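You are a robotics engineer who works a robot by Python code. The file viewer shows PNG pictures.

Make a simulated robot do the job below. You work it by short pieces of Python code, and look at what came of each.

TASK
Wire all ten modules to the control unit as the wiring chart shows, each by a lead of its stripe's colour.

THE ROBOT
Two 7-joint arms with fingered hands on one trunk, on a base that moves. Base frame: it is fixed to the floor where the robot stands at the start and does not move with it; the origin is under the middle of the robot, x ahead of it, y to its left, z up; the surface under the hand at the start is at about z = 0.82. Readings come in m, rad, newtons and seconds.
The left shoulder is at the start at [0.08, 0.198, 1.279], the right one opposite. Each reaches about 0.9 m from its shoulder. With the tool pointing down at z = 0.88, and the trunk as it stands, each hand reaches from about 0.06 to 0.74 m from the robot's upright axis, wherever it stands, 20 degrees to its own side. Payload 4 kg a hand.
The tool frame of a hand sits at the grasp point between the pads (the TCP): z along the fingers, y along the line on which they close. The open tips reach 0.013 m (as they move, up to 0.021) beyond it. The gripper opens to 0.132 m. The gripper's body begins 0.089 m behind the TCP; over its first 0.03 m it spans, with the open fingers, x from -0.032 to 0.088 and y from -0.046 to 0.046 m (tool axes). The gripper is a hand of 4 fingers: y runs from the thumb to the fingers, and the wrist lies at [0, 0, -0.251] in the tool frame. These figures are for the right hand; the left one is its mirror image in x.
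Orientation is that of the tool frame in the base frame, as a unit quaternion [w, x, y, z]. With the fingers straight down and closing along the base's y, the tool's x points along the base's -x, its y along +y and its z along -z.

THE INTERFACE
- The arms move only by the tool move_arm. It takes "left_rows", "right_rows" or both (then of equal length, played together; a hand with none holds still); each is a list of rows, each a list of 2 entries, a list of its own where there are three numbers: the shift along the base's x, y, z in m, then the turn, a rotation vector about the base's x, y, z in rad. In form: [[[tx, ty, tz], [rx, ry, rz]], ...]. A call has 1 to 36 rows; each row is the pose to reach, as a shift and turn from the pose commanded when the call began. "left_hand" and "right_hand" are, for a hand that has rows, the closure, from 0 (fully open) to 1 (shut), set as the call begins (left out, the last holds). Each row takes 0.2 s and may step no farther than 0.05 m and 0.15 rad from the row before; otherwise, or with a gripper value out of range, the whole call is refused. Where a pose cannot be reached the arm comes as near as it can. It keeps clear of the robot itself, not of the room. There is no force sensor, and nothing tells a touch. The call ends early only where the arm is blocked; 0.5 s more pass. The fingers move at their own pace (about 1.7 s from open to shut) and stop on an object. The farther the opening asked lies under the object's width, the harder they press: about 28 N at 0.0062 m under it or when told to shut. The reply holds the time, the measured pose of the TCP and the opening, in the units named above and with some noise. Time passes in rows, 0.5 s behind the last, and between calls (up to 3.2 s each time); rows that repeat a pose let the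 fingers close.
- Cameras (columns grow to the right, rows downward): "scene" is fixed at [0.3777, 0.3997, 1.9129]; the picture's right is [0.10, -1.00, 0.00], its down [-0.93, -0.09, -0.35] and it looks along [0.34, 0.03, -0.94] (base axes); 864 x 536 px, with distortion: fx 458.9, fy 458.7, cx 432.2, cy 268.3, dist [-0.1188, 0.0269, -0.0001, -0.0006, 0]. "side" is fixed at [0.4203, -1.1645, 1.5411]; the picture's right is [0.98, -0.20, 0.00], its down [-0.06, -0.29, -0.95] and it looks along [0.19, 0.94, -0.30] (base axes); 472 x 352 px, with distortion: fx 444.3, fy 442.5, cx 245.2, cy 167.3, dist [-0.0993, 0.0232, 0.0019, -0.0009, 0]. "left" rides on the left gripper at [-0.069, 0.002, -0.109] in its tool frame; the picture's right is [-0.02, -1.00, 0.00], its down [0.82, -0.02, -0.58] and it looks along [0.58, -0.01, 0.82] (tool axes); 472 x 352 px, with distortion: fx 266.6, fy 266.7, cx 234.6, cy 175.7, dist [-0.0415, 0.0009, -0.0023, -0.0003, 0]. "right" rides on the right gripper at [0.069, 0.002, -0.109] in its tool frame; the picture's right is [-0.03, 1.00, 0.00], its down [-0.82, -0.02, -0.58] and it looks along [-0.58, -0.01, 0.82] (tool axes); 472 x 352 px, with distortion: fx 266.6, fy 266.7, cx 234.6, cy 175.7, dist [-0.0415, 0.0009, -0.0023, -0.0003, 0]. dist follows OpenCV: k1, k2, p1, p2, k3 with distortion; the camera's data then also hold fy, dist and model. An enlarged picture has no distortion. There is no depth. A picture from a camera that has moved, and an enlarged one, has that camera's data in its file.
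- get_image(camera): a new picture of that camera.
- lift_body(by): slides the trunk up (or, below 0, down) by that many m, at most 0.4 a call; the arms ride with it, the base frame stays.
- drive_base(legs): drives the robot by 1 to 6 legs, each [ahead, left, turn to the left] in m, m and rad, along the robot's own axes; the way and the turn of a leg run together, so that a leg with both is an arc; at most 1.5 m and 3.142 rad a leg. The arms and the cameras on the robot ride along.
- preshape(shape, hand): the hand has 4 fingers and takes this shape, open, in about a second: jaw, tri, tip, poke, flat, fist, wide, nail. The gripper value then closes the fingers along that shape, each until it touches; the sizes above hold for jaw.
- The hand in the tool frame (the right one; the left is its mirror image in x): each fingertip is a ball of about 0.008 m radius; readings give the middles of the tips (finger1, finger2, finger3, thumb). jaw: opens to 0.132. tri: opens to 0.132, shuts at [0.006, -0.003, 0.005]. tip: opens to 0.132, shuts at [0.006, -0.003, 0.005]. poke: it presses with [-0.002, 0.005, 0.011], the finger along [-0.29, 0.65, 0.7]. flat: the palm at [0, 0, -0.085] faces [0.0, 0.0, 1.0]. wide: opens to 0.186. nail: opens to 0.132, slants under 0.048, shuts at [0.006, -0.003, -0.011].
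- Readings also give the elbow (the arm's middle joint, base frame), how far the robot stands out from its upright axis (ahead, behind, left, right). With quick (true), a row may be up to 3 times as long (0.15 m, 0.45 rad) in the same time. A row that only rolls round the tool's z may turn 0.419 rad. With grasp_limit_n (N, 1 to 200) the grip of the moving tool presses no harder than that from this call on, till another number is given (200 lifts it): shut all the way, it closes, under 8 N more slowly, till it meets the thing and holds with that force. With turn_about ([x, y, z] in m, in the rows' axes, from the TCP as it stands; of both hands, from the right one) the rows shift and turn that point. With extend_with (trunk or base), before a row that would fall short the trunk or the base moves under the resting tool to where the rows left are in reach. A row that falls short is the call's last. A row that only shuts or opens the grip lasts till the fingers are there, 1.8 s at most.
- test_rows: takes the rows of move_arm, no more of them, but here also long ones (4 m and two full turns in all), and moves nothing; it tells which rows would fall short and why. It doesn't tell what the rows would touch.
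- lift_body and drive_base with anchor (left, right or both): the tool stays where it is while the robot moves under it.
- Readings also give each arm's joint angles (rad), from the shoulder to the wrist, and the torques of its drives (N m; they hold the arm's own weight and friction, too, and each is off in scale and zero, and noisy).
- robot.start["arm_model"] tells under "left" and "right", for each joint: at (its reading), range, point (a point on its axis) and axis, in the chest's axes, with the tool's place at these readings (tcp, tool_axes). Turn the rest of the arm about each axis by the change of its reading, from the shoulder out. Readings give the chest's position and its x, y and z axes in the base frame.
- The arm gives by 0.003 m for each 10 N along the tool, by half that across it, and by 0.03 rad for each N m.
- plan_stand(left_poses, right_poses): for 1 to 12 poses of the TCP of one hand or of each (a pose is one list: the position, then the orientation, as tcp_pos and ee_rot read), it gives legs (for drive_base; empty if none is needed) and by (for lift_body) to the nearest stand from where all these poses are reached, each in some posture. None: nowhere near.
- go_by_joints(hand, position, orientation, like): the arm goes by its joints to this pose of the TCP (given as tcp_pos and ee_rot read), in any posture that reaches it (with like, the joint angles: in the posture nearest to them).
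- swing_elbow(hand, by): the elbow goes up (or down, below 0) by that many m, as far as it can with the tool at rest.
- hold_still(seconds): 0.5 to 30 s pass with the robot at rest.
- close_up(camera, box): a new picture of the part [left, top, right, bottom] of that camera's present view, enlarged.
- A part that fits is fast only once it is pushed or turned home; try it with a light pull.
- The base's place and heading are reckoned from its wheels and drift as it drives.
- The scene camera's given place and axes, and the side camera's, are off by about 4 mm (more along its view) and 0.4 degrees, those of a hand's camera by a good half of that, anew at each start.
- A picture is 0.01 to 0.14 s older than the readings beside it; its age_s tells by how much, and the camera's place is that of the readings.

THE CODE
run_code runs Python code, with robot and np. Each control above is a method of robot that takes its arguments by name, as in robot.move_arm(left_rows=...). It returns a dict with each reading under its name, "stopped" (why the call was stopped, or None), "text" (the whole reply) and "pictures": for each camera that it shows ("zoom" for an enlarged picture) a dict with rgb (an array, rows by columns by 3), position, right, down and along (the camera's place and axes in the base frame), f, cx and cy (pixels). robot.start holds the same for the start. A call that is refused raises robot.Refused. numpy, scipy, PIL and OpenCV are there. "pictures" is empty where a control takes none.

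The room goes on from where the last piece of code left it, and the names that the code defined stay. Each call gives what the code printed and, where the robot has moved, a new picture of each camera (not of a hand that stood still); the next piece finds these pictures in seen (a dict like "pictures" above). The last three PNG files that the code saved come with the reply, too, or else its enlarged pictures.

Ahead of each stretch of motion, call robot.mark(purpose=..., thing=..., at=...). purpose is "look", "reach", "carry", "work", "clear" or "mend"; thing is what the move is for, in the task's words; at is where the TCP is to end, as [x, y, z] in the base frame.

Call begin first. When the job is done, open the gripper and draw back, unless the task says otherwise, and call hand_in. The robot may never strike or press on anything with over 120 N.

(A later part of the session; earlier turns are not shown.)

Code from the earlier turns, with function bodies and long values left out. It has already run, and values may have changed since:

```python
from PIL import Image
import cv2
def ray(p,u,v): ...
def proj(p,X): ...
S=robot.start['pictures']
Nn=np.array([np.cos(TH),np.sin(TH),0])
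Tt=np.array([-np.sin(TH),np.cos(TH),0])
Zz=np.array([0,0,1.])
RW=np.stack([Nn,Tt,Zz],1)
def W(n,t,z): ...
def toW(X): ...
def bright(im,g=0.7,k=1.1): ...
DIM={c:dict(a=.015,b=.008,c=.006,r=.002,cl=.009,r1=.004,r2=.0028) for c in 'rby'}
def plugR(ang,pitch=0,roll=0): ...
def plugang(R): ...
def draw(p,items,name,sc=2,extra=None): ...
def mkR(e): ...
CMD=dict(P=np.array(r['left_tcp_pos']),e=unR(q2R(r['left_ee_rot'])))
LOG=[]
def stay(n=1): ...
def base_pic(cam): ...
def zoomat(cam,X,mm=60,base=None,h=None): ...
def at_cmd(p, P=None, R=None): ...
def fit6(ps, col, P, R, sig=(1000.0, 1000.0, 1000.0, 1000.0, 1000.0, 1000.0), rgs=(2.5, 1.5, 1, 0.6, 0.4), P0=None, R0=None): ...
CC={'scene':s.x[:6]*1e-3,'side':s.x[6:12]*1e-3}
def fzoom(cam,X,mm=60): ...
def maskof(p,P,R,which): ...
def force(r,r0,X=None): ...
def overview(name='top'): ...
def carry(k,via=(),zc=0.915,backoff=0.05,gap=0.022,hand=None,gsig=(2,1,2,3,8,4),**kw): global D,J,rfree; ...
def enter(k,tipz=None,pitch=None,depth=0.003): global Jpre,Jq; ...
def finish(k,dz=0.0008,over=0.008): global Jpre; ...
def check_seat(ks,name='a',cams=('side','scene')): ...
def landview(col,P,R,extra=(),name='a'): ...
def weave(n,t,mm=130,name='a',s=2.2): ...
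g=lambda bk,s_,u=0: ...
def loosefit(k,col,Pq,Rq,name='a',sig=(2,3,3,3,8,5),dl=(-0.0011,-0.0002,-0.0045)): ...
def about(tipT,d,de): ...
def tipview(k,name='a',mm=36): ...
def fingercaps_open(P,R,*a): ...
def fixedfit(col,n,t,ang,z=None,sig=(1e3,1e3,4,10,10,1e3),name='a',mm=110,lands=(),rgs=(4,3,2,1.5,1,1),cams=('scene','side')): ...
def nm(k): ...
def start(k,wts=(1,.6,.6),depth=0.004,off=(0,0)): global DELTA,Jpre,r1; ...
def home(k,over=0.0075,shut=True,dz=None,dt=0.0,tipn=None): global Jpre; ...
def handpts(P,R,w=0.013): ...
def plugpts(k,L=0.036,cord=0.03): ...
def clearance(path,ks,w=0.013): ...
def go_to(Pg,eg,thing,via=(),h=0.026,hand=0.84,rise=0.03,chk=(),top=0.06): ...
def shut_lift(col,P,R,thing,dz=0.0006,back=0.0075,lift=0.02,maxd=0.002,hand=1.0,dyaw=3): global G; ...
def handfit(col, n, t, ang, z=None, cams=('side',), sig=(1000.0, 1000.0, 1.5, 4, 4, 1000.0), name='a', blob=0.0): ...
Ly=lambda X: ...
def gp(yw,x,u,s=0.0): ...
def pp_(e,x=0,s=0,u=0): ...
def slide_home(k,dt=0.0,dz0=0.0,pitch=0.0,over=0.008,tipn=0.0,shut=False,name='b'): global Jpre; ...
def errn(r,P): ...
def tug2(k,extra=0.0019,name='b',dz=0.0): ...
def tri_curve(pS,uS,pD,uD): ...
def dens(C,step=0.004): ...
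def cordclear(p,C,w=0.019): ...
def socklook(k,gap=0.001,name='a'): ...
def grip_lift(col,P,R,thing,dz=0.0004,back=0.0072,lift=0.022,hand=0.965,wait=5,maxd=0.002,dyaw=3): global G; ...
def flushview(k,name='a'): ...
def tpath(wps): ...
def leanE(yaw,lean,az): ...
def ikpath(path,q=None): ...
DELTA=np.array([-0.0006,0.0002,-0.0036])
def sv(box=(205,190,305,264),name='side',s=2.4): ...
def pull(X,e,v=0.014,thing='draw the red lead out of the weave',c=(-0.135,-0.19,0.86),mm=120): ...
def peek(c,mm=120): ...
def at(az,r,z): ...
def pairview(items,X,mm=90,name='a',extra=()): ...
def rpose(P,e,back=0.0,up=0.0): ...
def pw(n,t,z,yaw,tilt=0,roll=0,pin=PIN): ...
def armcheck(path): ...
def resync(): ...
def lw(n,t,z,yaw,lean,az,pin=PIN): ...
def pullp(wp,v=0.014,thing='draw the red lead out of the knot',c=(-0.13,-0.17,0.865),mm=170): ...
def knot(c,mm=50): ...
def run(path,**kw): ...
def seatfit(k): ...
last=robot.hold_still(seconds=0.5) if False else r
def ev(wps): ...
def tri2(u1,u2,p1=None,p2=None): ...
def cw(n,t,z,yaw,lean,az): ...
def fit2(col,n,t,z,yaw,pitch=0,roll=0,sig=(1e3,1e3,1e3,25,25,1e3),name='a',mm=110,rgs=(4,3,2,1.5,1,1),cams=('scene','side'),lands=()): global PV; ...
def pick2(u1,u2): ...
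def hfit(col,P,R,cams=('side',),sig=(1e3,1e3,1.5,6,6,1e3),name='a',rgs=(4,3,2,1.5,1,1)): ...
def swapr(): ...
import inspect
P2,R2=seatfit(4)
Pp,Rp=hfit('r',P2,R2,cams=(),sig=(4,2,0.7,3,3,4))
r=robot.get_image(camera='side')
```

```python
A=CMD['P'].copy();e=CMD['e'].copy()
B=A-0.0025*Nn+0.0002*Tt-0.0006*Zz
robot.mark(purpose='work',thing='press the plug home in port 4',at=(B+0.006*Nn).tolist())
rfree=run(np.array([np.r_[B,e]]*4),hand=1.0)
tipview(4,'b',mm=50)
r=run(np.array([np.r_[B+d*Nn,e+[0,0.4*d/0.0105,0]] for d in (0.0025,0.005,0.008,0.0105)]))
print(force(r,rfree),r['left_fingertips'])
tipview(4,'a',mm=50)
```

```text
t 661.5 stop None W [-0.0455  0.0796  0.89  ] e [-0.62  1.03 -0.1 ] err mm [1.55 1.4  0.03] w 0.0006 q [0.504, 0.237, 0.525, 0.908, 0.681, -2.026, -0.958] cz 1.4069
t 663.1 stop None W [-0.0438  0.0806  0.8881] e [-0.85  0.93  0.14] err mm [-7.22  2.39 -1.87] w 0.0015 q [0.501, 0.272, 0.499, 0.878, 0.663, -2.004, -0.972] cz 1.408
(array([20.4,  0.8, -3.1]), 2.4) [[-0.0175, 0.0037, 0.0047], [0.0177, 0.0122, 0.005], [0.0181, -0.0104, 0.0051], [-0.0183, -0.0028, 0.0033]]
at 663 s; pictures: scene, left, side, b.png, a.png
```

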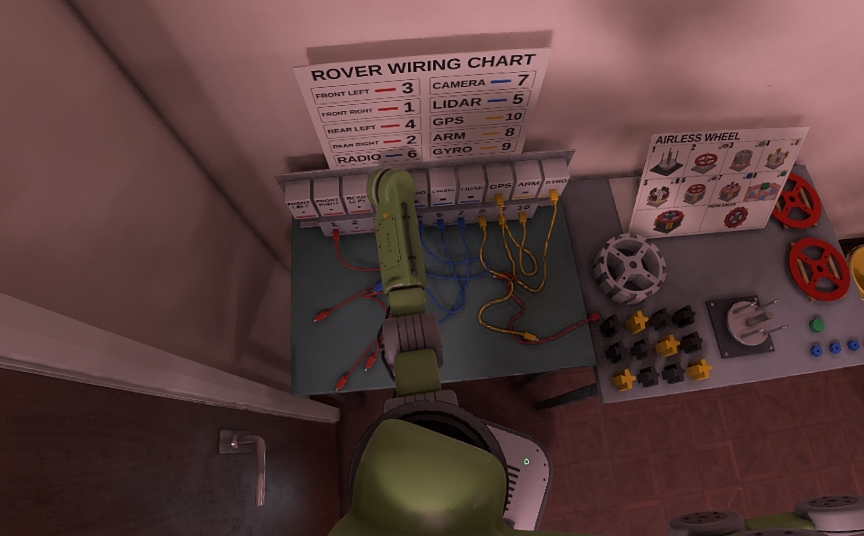

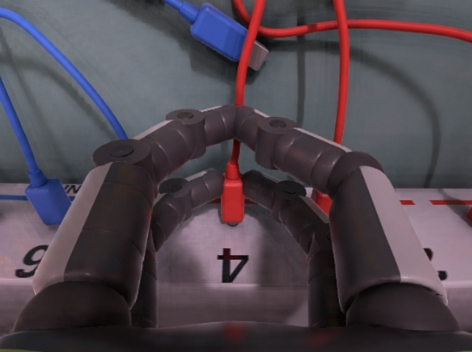

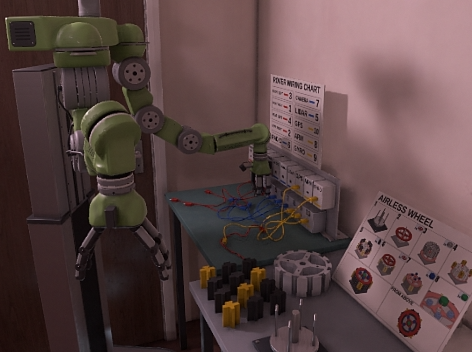

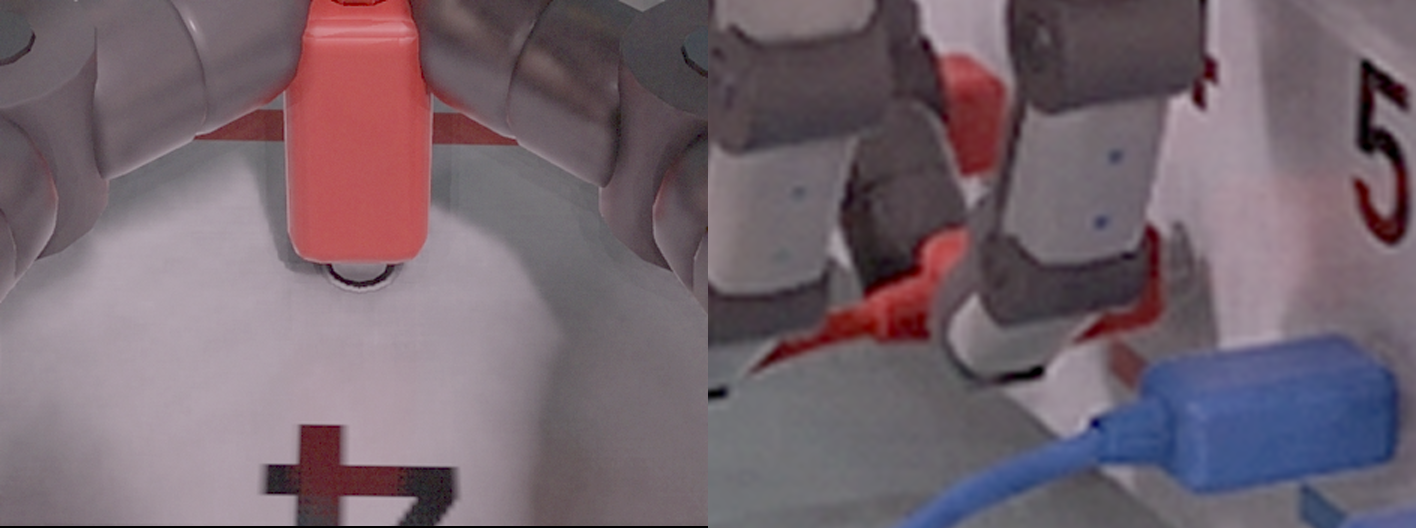

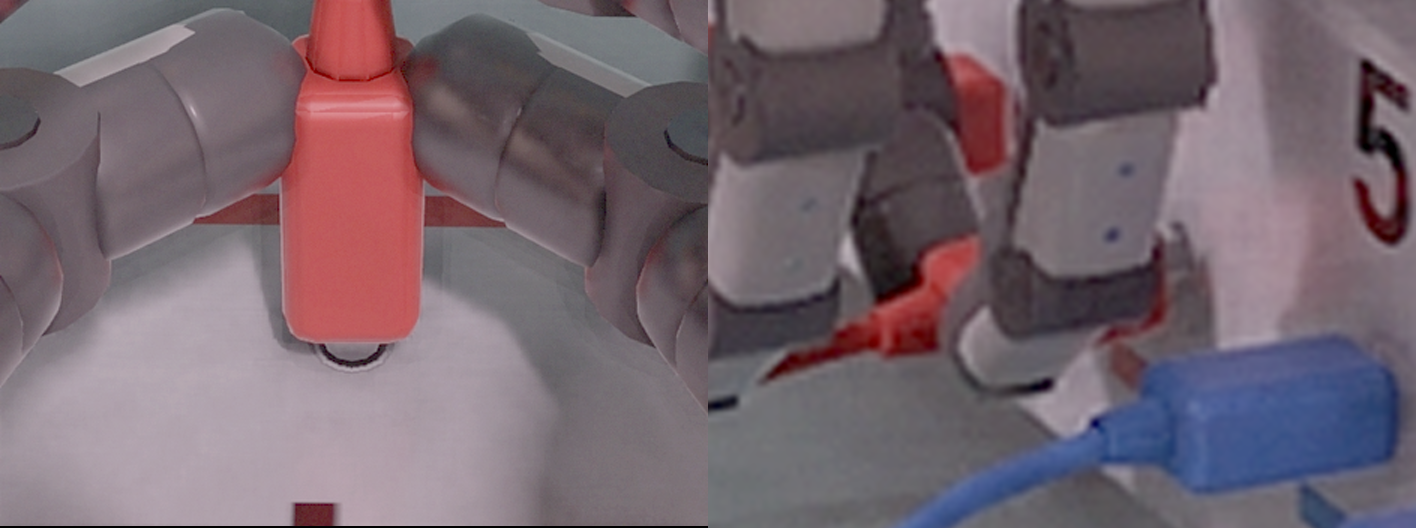

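```python
def truecam():
    Pt=np.array(last['left_tcp_pos']);return Pt
# fit plug relative to the socket in the hand picture
Pt=CMD['P']+RW@DELTA+np.array(RW@[-0.0072,0.0016,-0.0019]);Rt=mkR(CMD['e'])
b=at_cmd(base_pic('left'),Pt,Rt);pa=at_cmd(zoomat('left',W(-0.012,0.078,0.881),50,b),Pt,Rt)
pa['mask']=maskof(pa,Pt,Rt,'left')
P,R,inf=fit6([pa],'r',W(-0.0175,0.078,0.880),plugR(0,4,0),sig=(3,2,1.5,3,6,4),rgs=(4,3,2,1.5,1,1));print(toW(P),plugang(R),inf)
im=draw(dict(pa,rgb=bright(pa['rgb'],.6)),[('r',P,R)],None,2.5)
for a in np.linspace(0,2*np.pi,40):
    u=proj(pa,W(0,0.078+0.003*np.cos(a),0.881+0.003*np.sin(a)))[0]*2.5;cv2.circle(im,(int(u[0]),int(u[1])),1,(255,255,0),-1)
Image.fromarray(im).save('a.png')
ps=zoomat('side',W(-0.012,0.078,0.881),40,S['side'],CC['side']);Image.fromarray(cv2.resize(bright(ps['rgb'],.55),None,fx=2,fy=2,interpolation=cv2.INTER_CUBIC)).save('b.png')
```

```text
[-0.018   0.0791  0.8809] [ 0.6535  0.961  -0.892 ] {'med': 0.44, 'n': 77, 'sd': [0.51, 0.06, 0.62, 1.15, 1.45, 0.18]}
at 663 s; pictures: a.png, b.png
```

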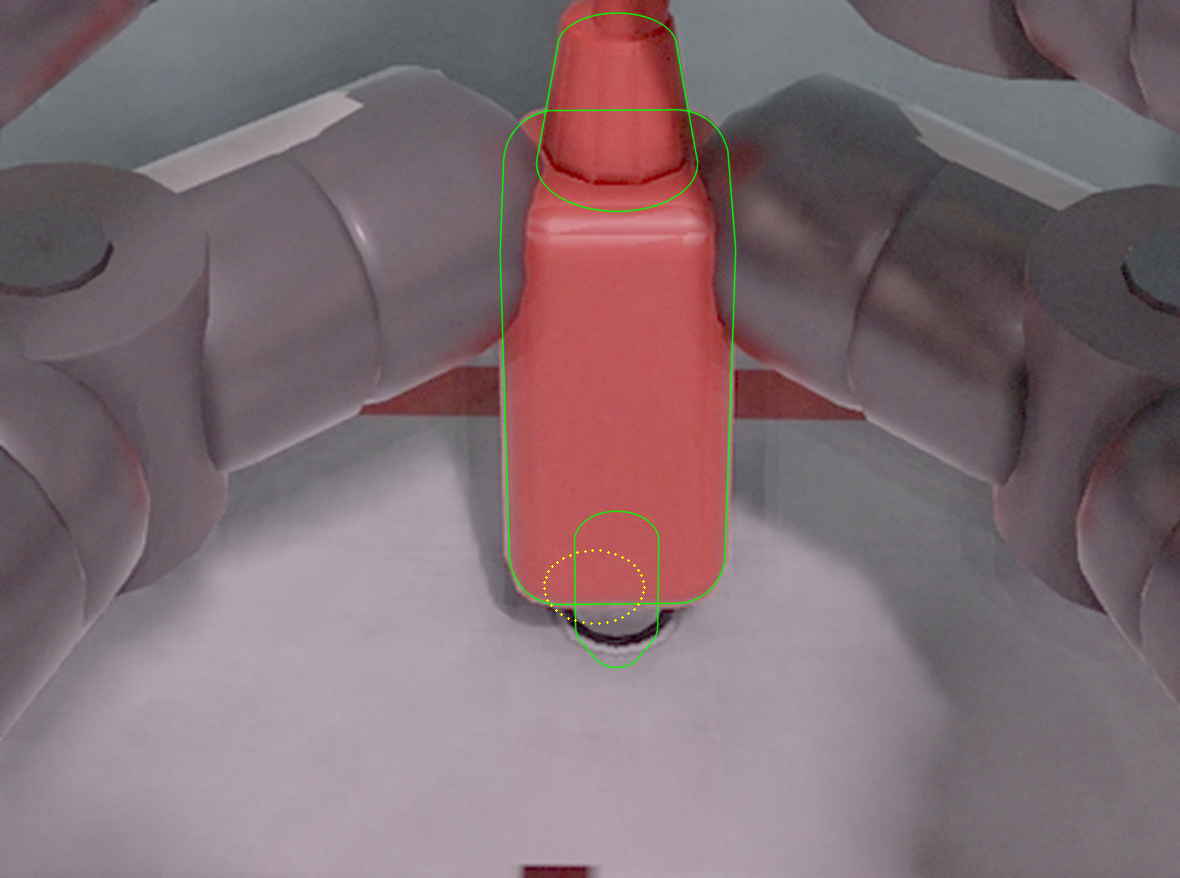

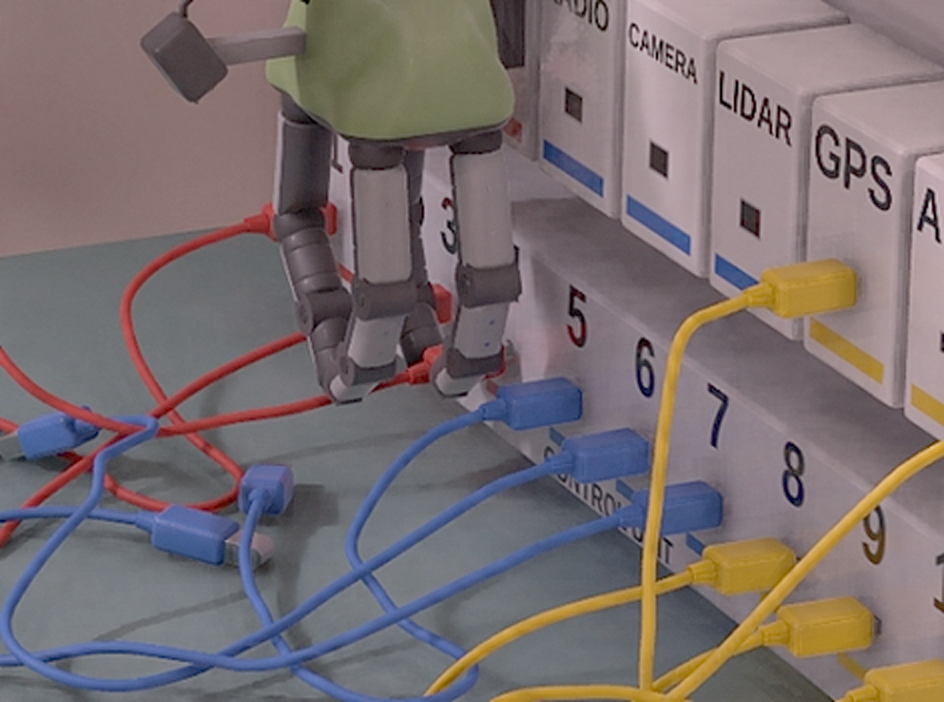

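```python
A=CMD['P'].copy();e=CMD['e'].copy()
robot.mark(purpose='work',thing='press the plug home in port 4',at=(A+0.0025*Zz).tolist())
r=run(np.array([np.r_[A+0.0013*Zz-0.0003*Tt,e],np.r_[A+0.0026*Zz-0.0006*Tt,e]]))
print(force(r,rfree),r['left_fingertips'])
tipview(4,'a',mm=50)
```

```text
t 663.9 stop None W [-0.0395  0.0795  0.8908] e [-0.73  1.05  0.13] err mm [-2.96  1.83 -1.77] w 0.0016 q [0.501, 0.274, 0.504, 0.876, 0.667, -2.011, -0.969] cz 1.408
(array([14.1, -0.7, -0.9]), 2.3) [[-0.0175, 0.0037, 0.0047], [0.0177, 0.0122, 0.005], [0.0181, -0.0104, 0.0051], [-0.0183, -0.0028, 0.0033]]
at 664 s; pictures: scene, left, side, a.png
```

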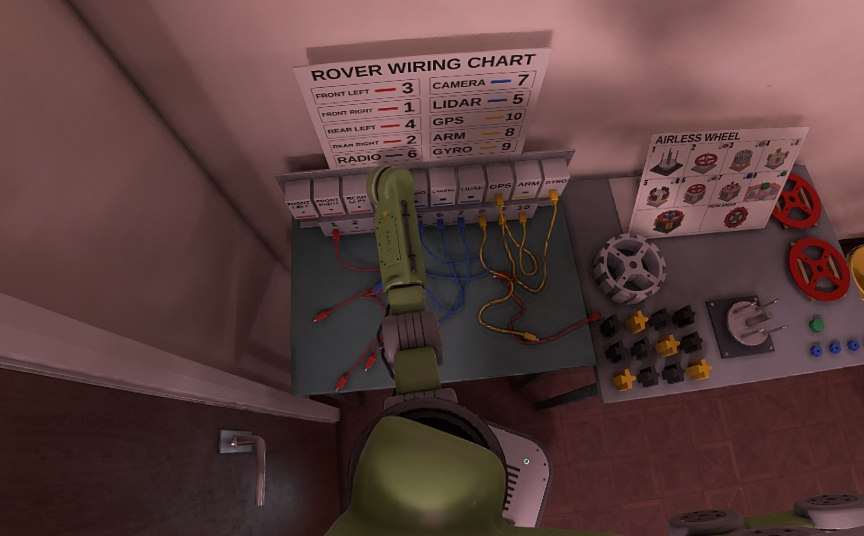

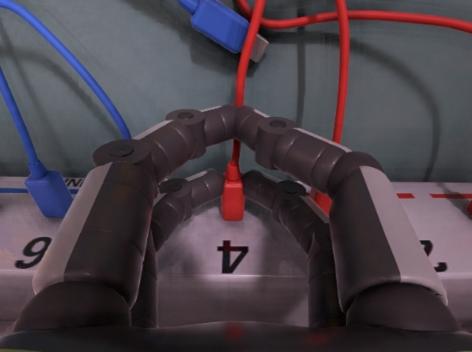

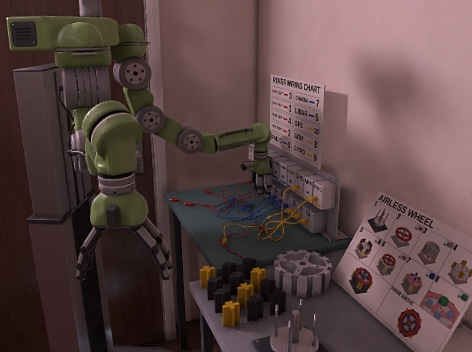

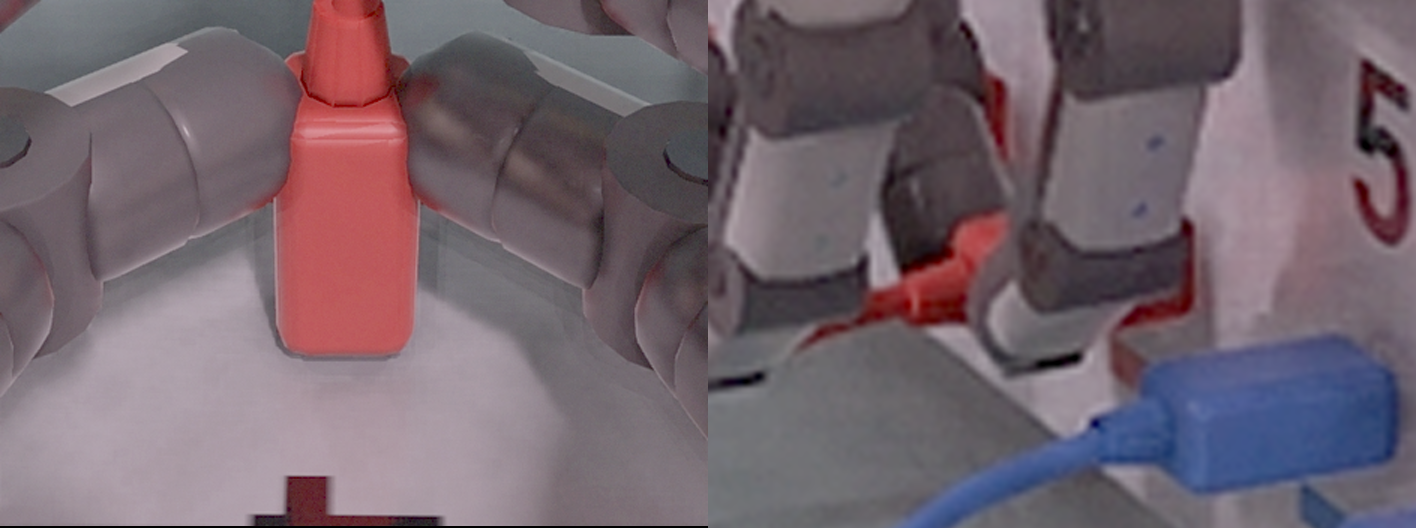

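```python
A=CMD['P'].copy();e=CMD['e'].copy()
r=run(np.array([np.r_[A+0.002*Nn+0.0003*Zz,e]]))
print(force(r,rfree),r['left_fingertips'])
n0=toW(np.array(r['left_tcp_pos']))[0]
tipview(4,'b',mm=50)
tug2(4,extra=0.0035,name='a',dz=-0.002)
print('moved back',(toW(np.array(last['left_tcp_pos']))[0]-n0)*1e3)
```

```text
t 664.3 stop None W [-0.0394  0.0792  0.8913] e [-0.73  0.94  0.26] err mm [-4.81  1.59 -1.57] w 0.0016 q [0.501, 0.283, 0.499, 0.871, 0.665, -2.009, -0.969] cz 1.4066
(array([17.8, -1.5, -2.2]), 2.4) [[-0.0175, 0.0037, 0.0047], [0.0177, 0.0122, 0.005], [0.0181, -0.0104, 0.0051], [-0.0183, -0.0028, 0.0033]]
t 665.4 stop None W [-0.0401  0.0791  0.8913] e [-0.73  0.83  0.27] err mm [3.21 1.44 0.43] w 0.0016 q [0.499, 0.26, 0.515, 0.887, 0.668, -2.019, -0.96] cz 1.4088
pull 7.5 4.3 8.8 (array([ 1.2, -1.9,  0.3]), 2.5)
moved back -0.7451791946885278
at 665 s; pictures: scene, side, b.png, a.png
```

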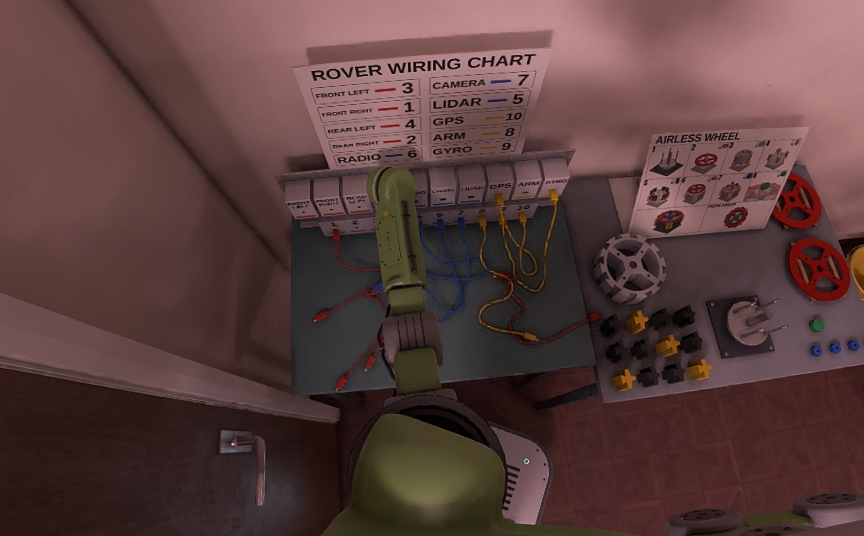

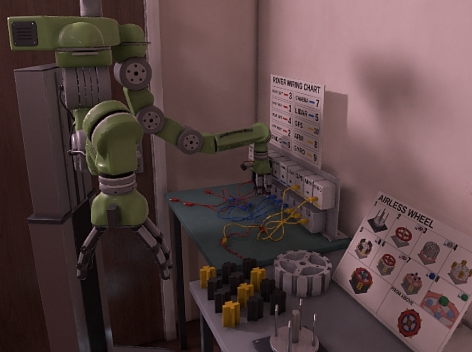

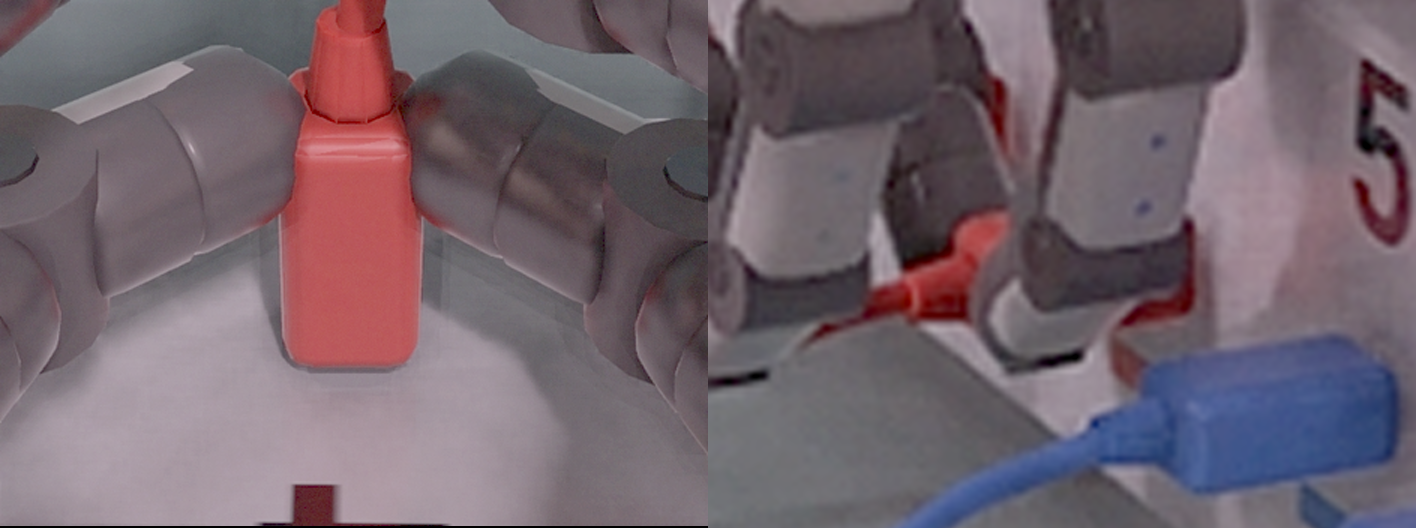

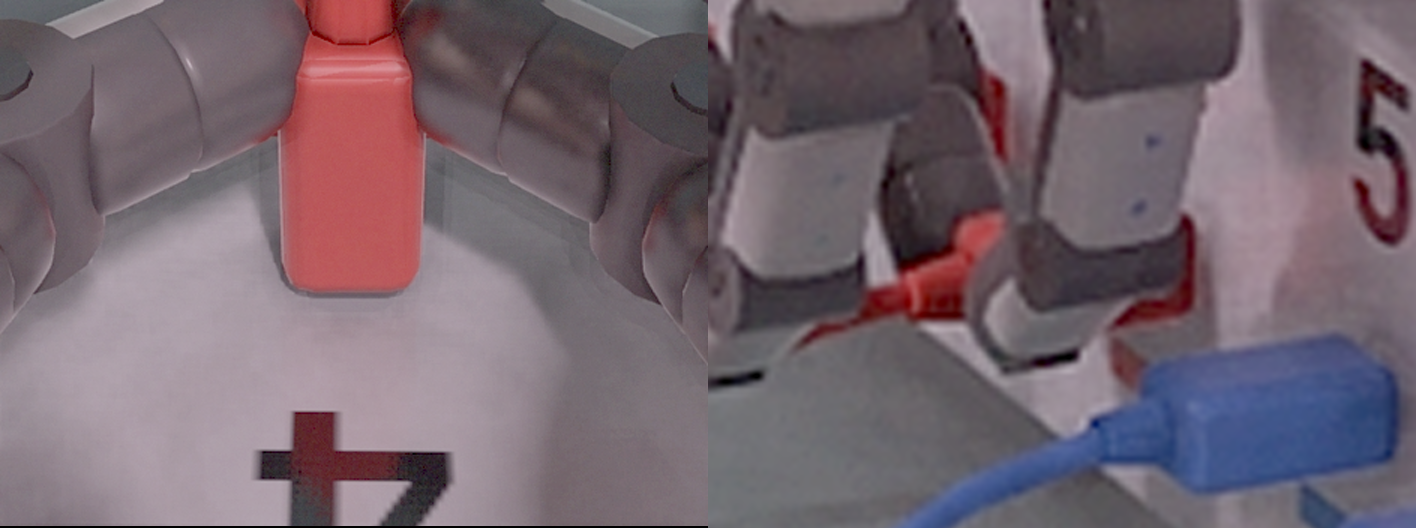

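```python
r=run(np.array([np.r_[CMD['P']-0.0016*Nn,CMD['e']]]))
print(force(r,rfree))
tipview(4,'a',mm=50)
swapr();print(DIM['r'])
ps=overview('top')
peek((-0.16,0.03,0.86),mm=260)
```

```text
t 666.0 stop None W [-0.0403  0.0792  0.8901] e [-0.62  1.06  0.25] err mm [ 4.63  1.57 -0.77] w 0.0016 q [0.501, 0.248, 0.522, 0.897, 0.672, -2.021, -0.958] cz 1.4068
(array([-3. , -1.5,  1.1]), 2.5)
{'a': np.float64(0.01385656459178612), 'b': np.float64(0.0068689636971274925), 'c': np.float64(0.006201857095302306), 'r': np.float64(0.002872037896676958), 'cl': 0.0075, 'r1': np.float64(0.004284646001761847), 'r2': np.float64(0.0030581370886787035)}
at 666 s; pictures: scene, side, top.png, b.png, c.png
```

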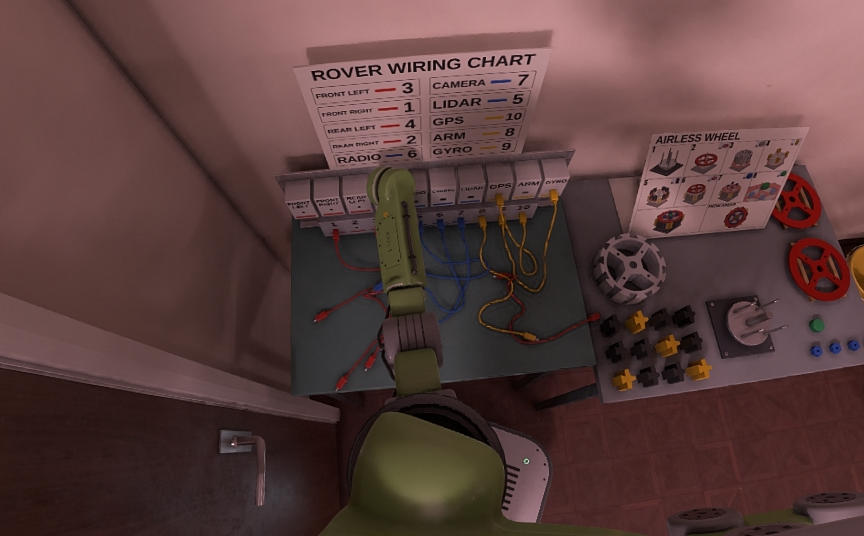

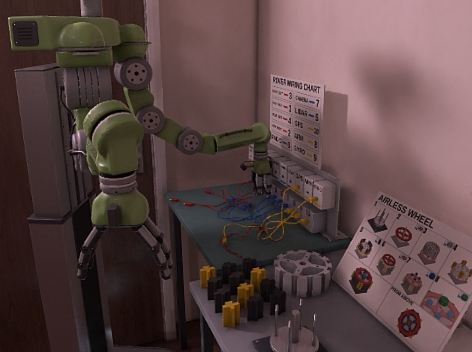

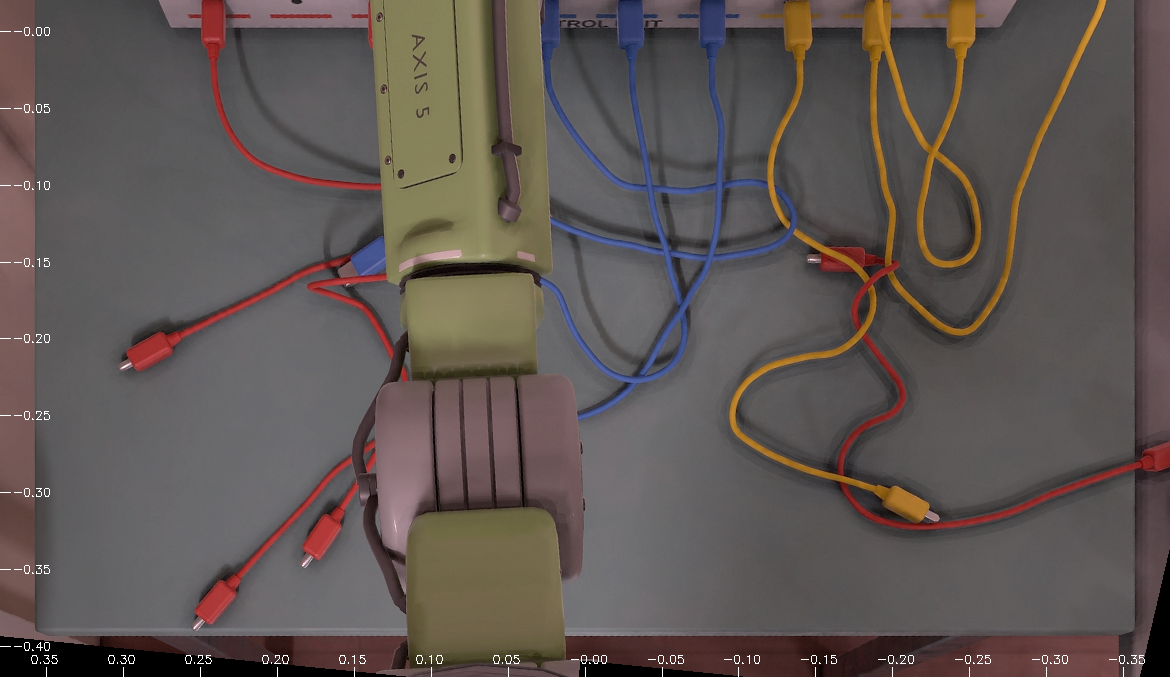

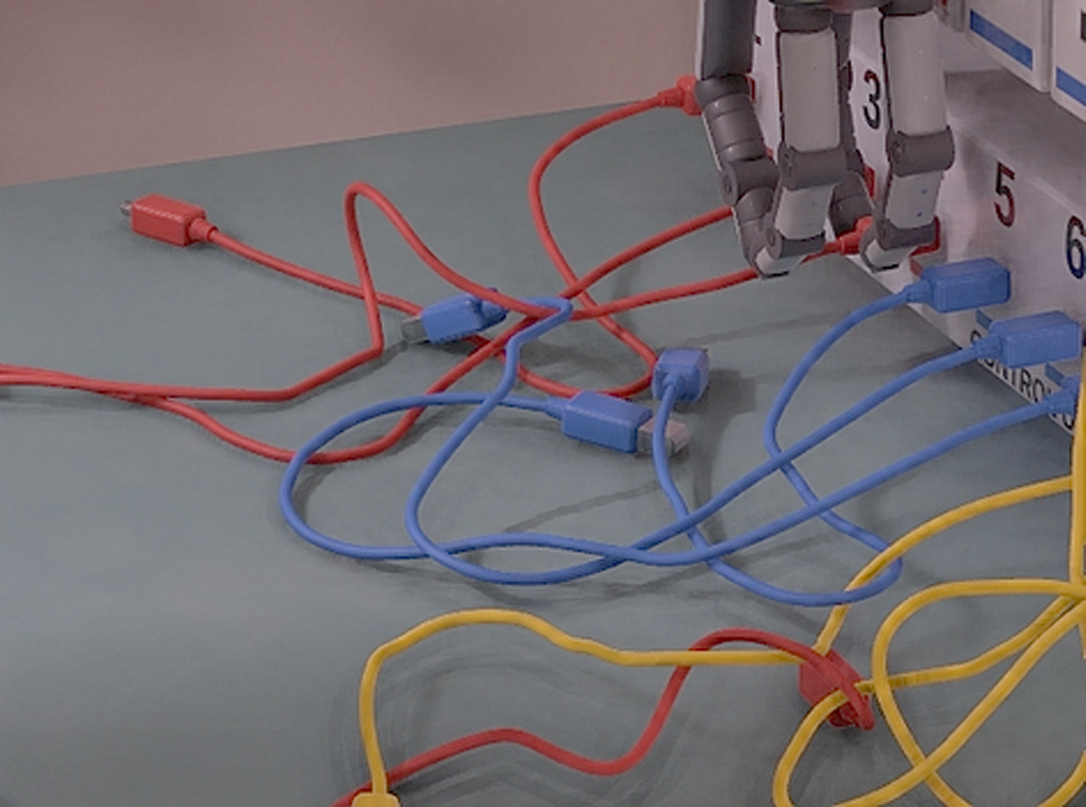

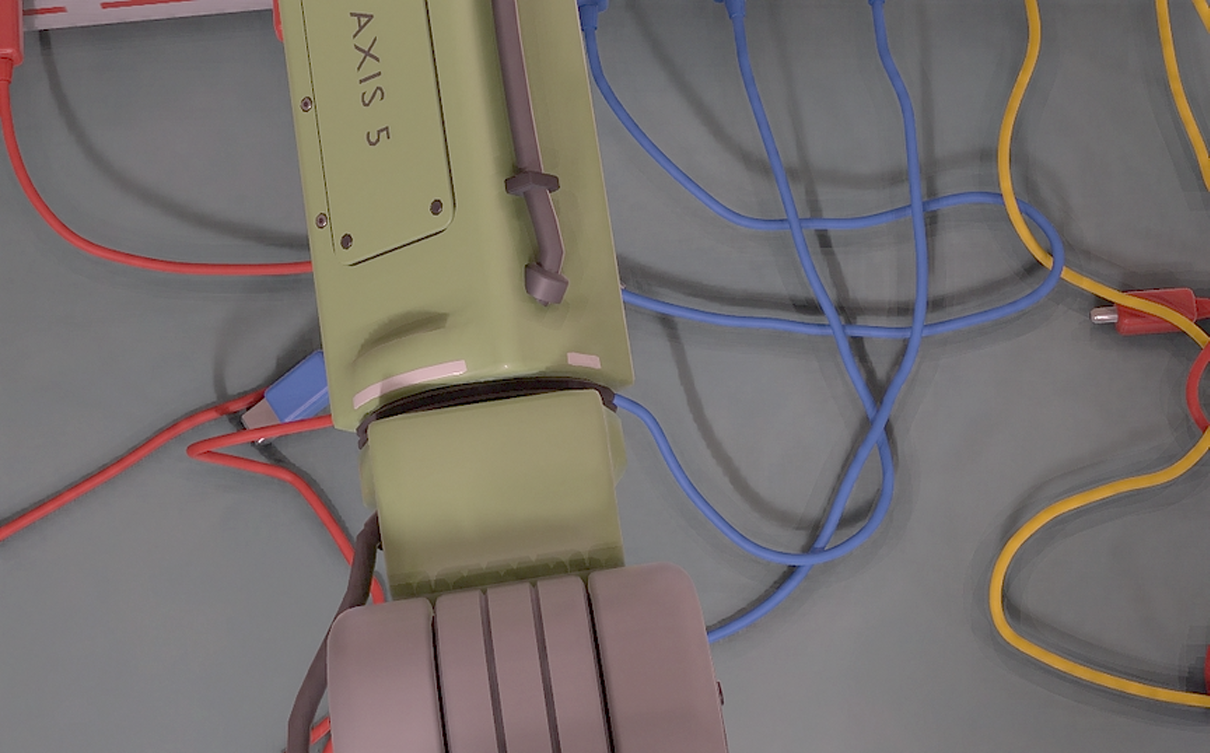

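```python
b=base_pic('left');Image.fromarray(cv2.resize(bright(b['rgb'],.6),None,fx=2,fy=2,interpolation=cv2.INTER_CUBIC)).save('a.png')
z=robot.close_up(camera='left',box=[130,0,330,150])['pictures']['zoom'];Image.fromarray(cv2.resize(bright(z['rgb'],.6),None,fx=2,fy=2,interpolation=cv2.INTER_CUBIC)).save('c.png')
b=fzoom('side',W(-0.14,0.11,0.85),90);Image.fromarray(cv2.resize(bright(b['rgb'],.55),None,fx=2.3,fy=2.3,interpolation=cv2.INTER_CUBIC)).save('b.png')
```

```text
at 666 s; pictures: a.png, c.png, b.png
```

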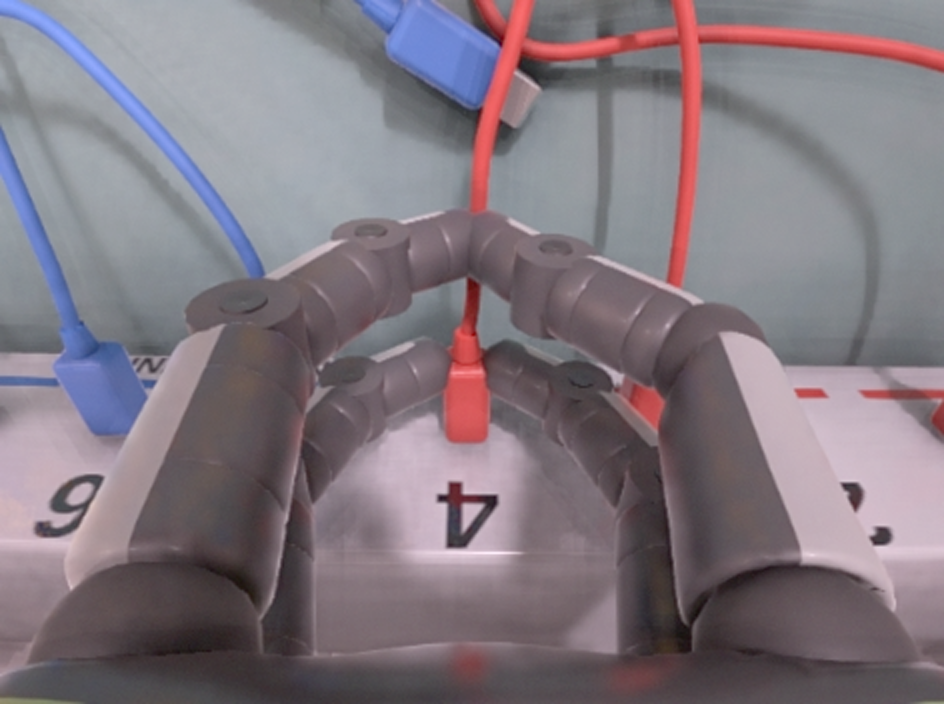

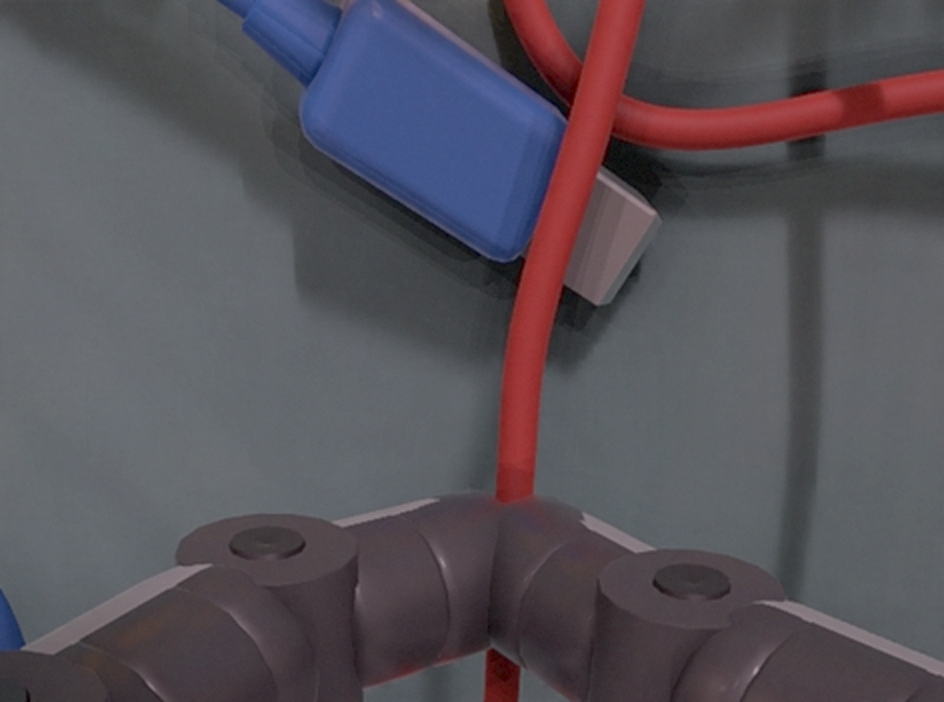

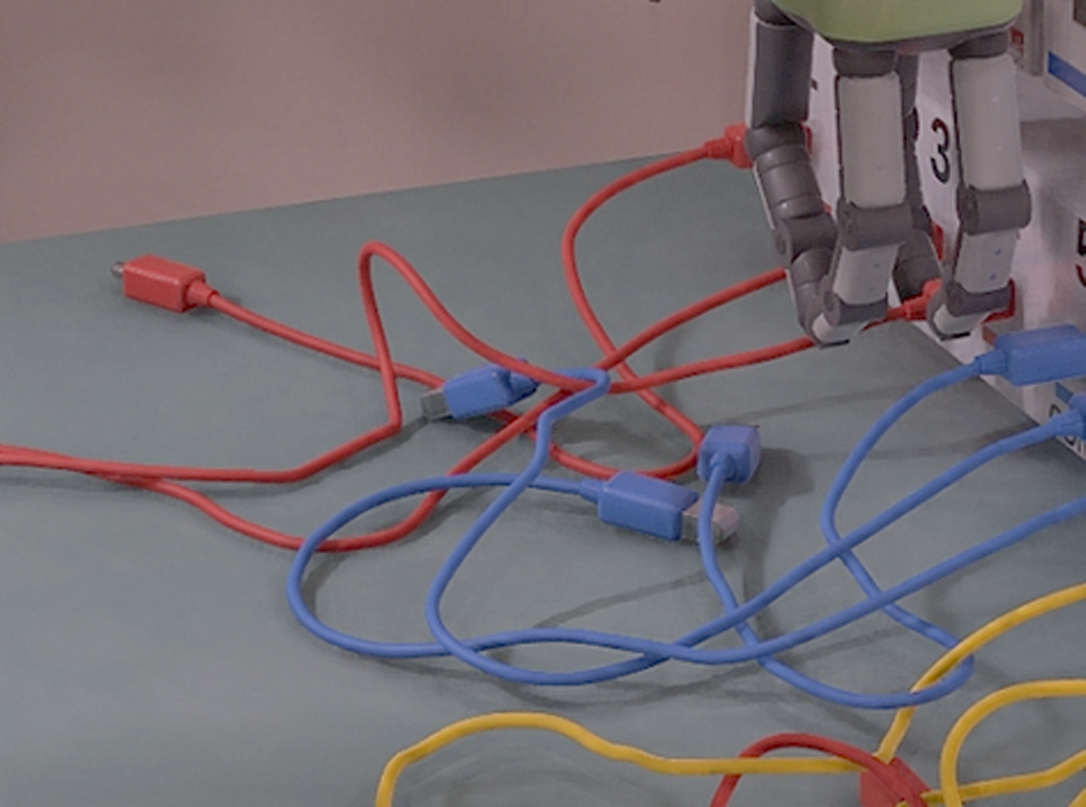

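```python
P,R=fit2('b',-0.15,0.128,0.846,128,-10,0,lands=[(0.007,0)],mm=100)
```

```text
[-0.1498  0.1361  0.8493] [117.8 -16.3   0.8] {'med': 0.55, 'n': 128, 'sd': [0.12, 0.12, 0.24, 2.44, 1.27, 0.95]}
at 666 s; pictures: a.png
```

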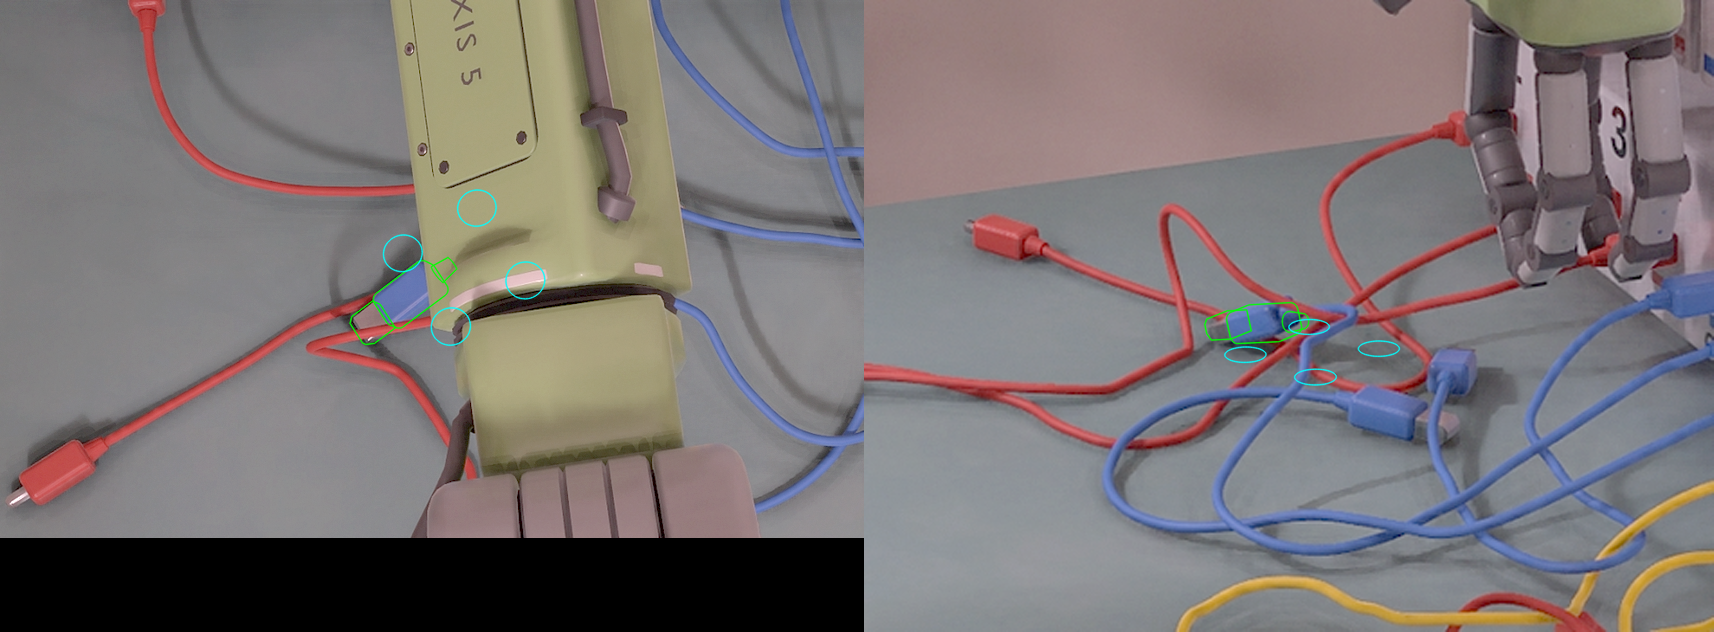

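```python
knot((-0.16,-0.18,0.86),mm=60)
```

```text
at 666 s; pictures: b.png, c.png
```

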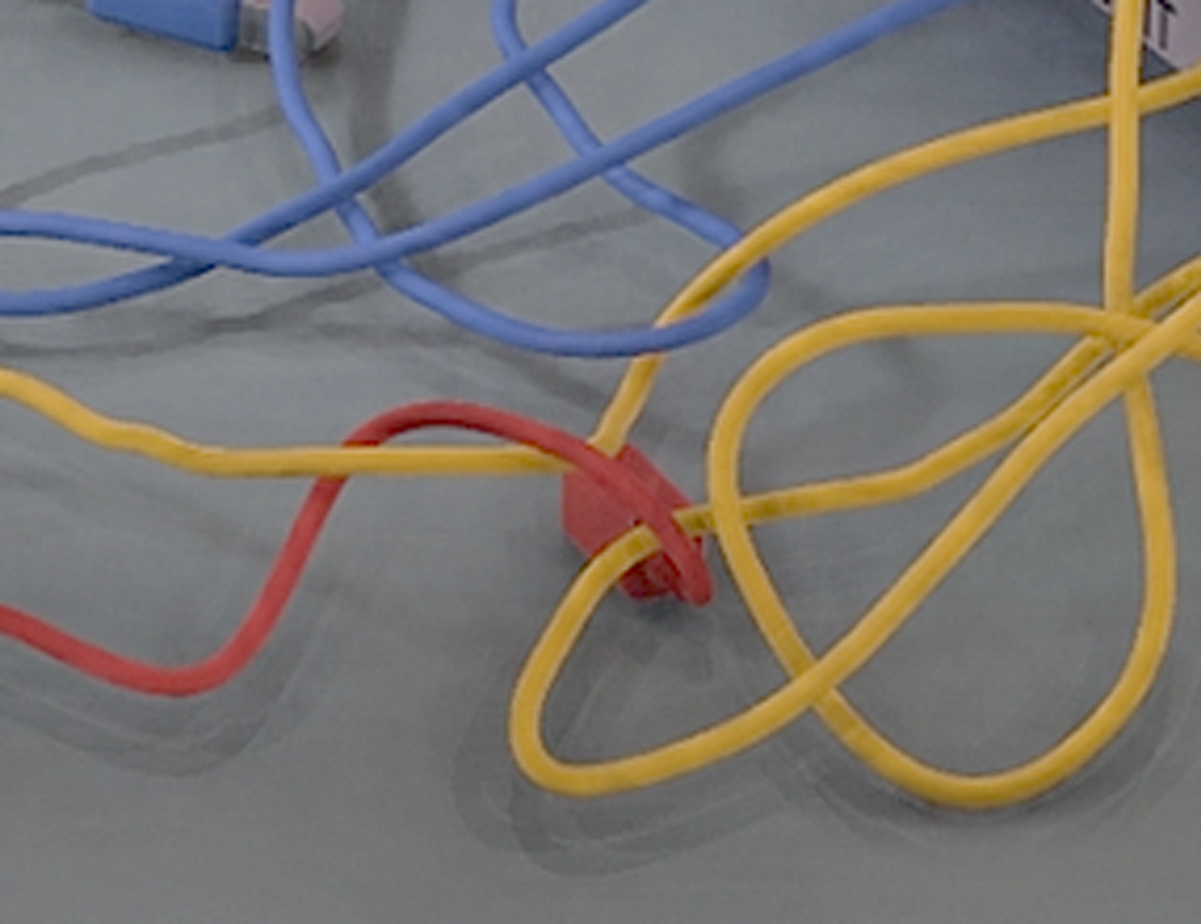

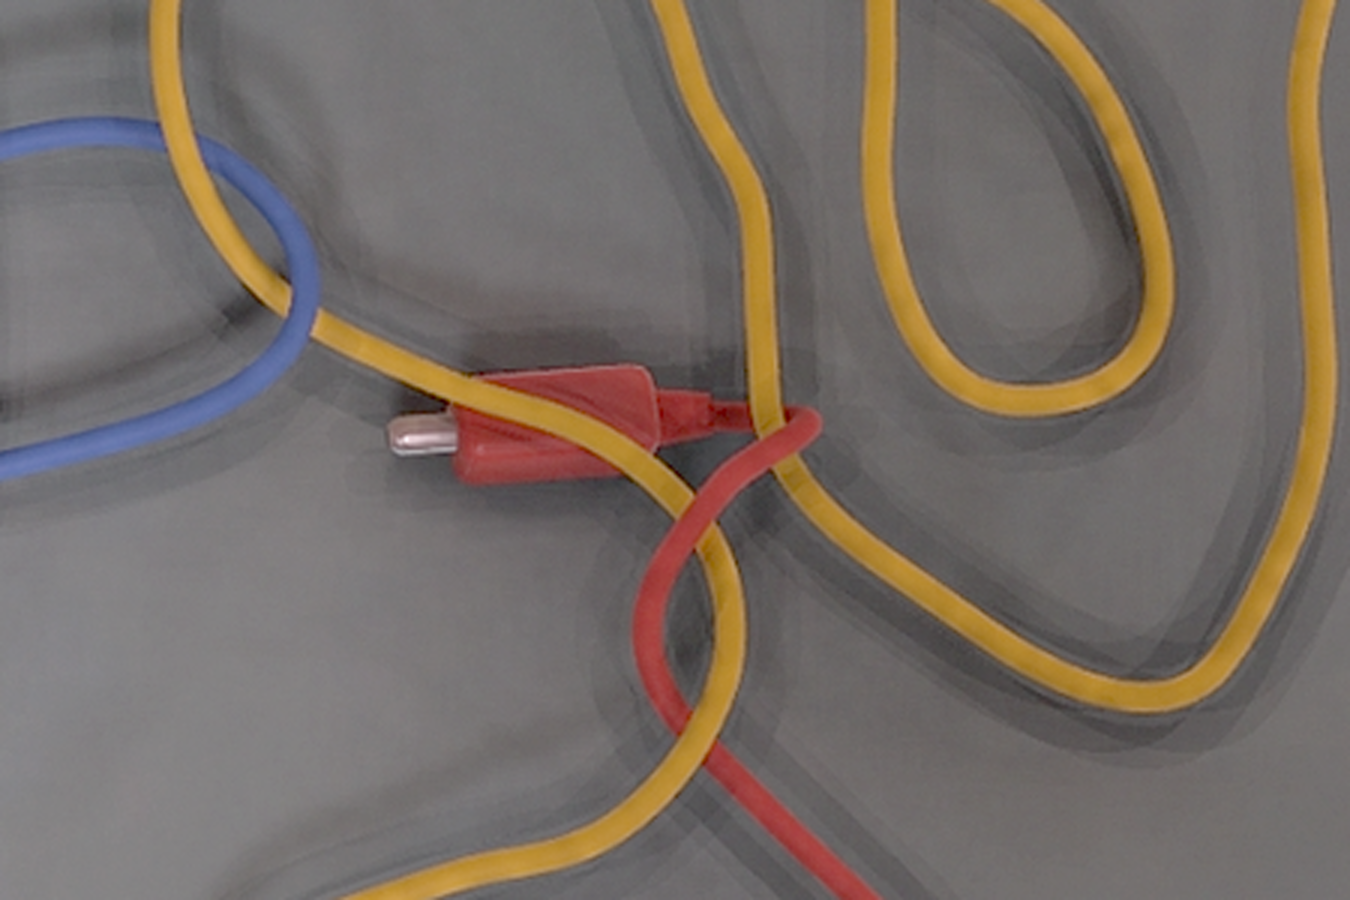

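```python
def kn_pics(c,mm=60):
    X=W(*c);bs=fzoom('side',X,mm);u=proj(bs,X)[0];h=110;sx=int(np.clip(u[0]-h*1.3,0,200));sy=int(np.clip(u[1]-h,0,130))
    bt=fzoom('scene',X,mm);u=proj(bt,X)[0];h=150;tx=int(max(0,u[0]-h*1.5));ty=int(max(0,u[1]-h))
    return dict(side=bs,so=np.array([sx,sy]),scene=bt,to=np.array([tx,ty]))
def epi(K,pts,zs=np.arange(0.84,0.921,0.01)):
    im=np.ascontiguousarray(cv2.resize(bright(K['side']['rgb'],.5)[K['so'][1]:K['so'][1]+220,K['so'][0]:K['so'][0]+286],None,fx=4.2,fy=4.2,interpolation=cv2.INTER_CUBIC))
    out=[]
    for i,u in enumerate(pts):
        o,d=ray(K['scene'],*((np.array(u)+0.5)/3-0.5+K['to']));X=[o+d*(z-o[2])/d[2] for z in zs];out.append(lambda z,o=o,d=d:toW(o+d*(z-o[2])/d[2]))
        uu=[(proj(K['side'],x)[0]-K['so']+0.5)*4.2-0.5 for x in X]
        for z,v in zip(zs,uu): cv2.circle(im,(int(v[0]),int(v[1])),3 if round(z*100)%2==0 else 2,(255,255,255) if round(z*100)%2==0 else (0,255,255),-1)
        cv2.putText(im,str(i),(int(uu[-1][0])-5,int(uu[-1][1])-8),0,0.6,(255,255,255),2)
    Image.fromarray(im).save('a.png');return out
K=kn_pics((-0.16,-0.18,0.86),60)
F=epi(K,[(812,422),(730,478),(670,555),(648,630),(690,738),(790,825),(730,620),(620,455),(765,330)])
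```

```text
at 666 s; pictures: a.png
```

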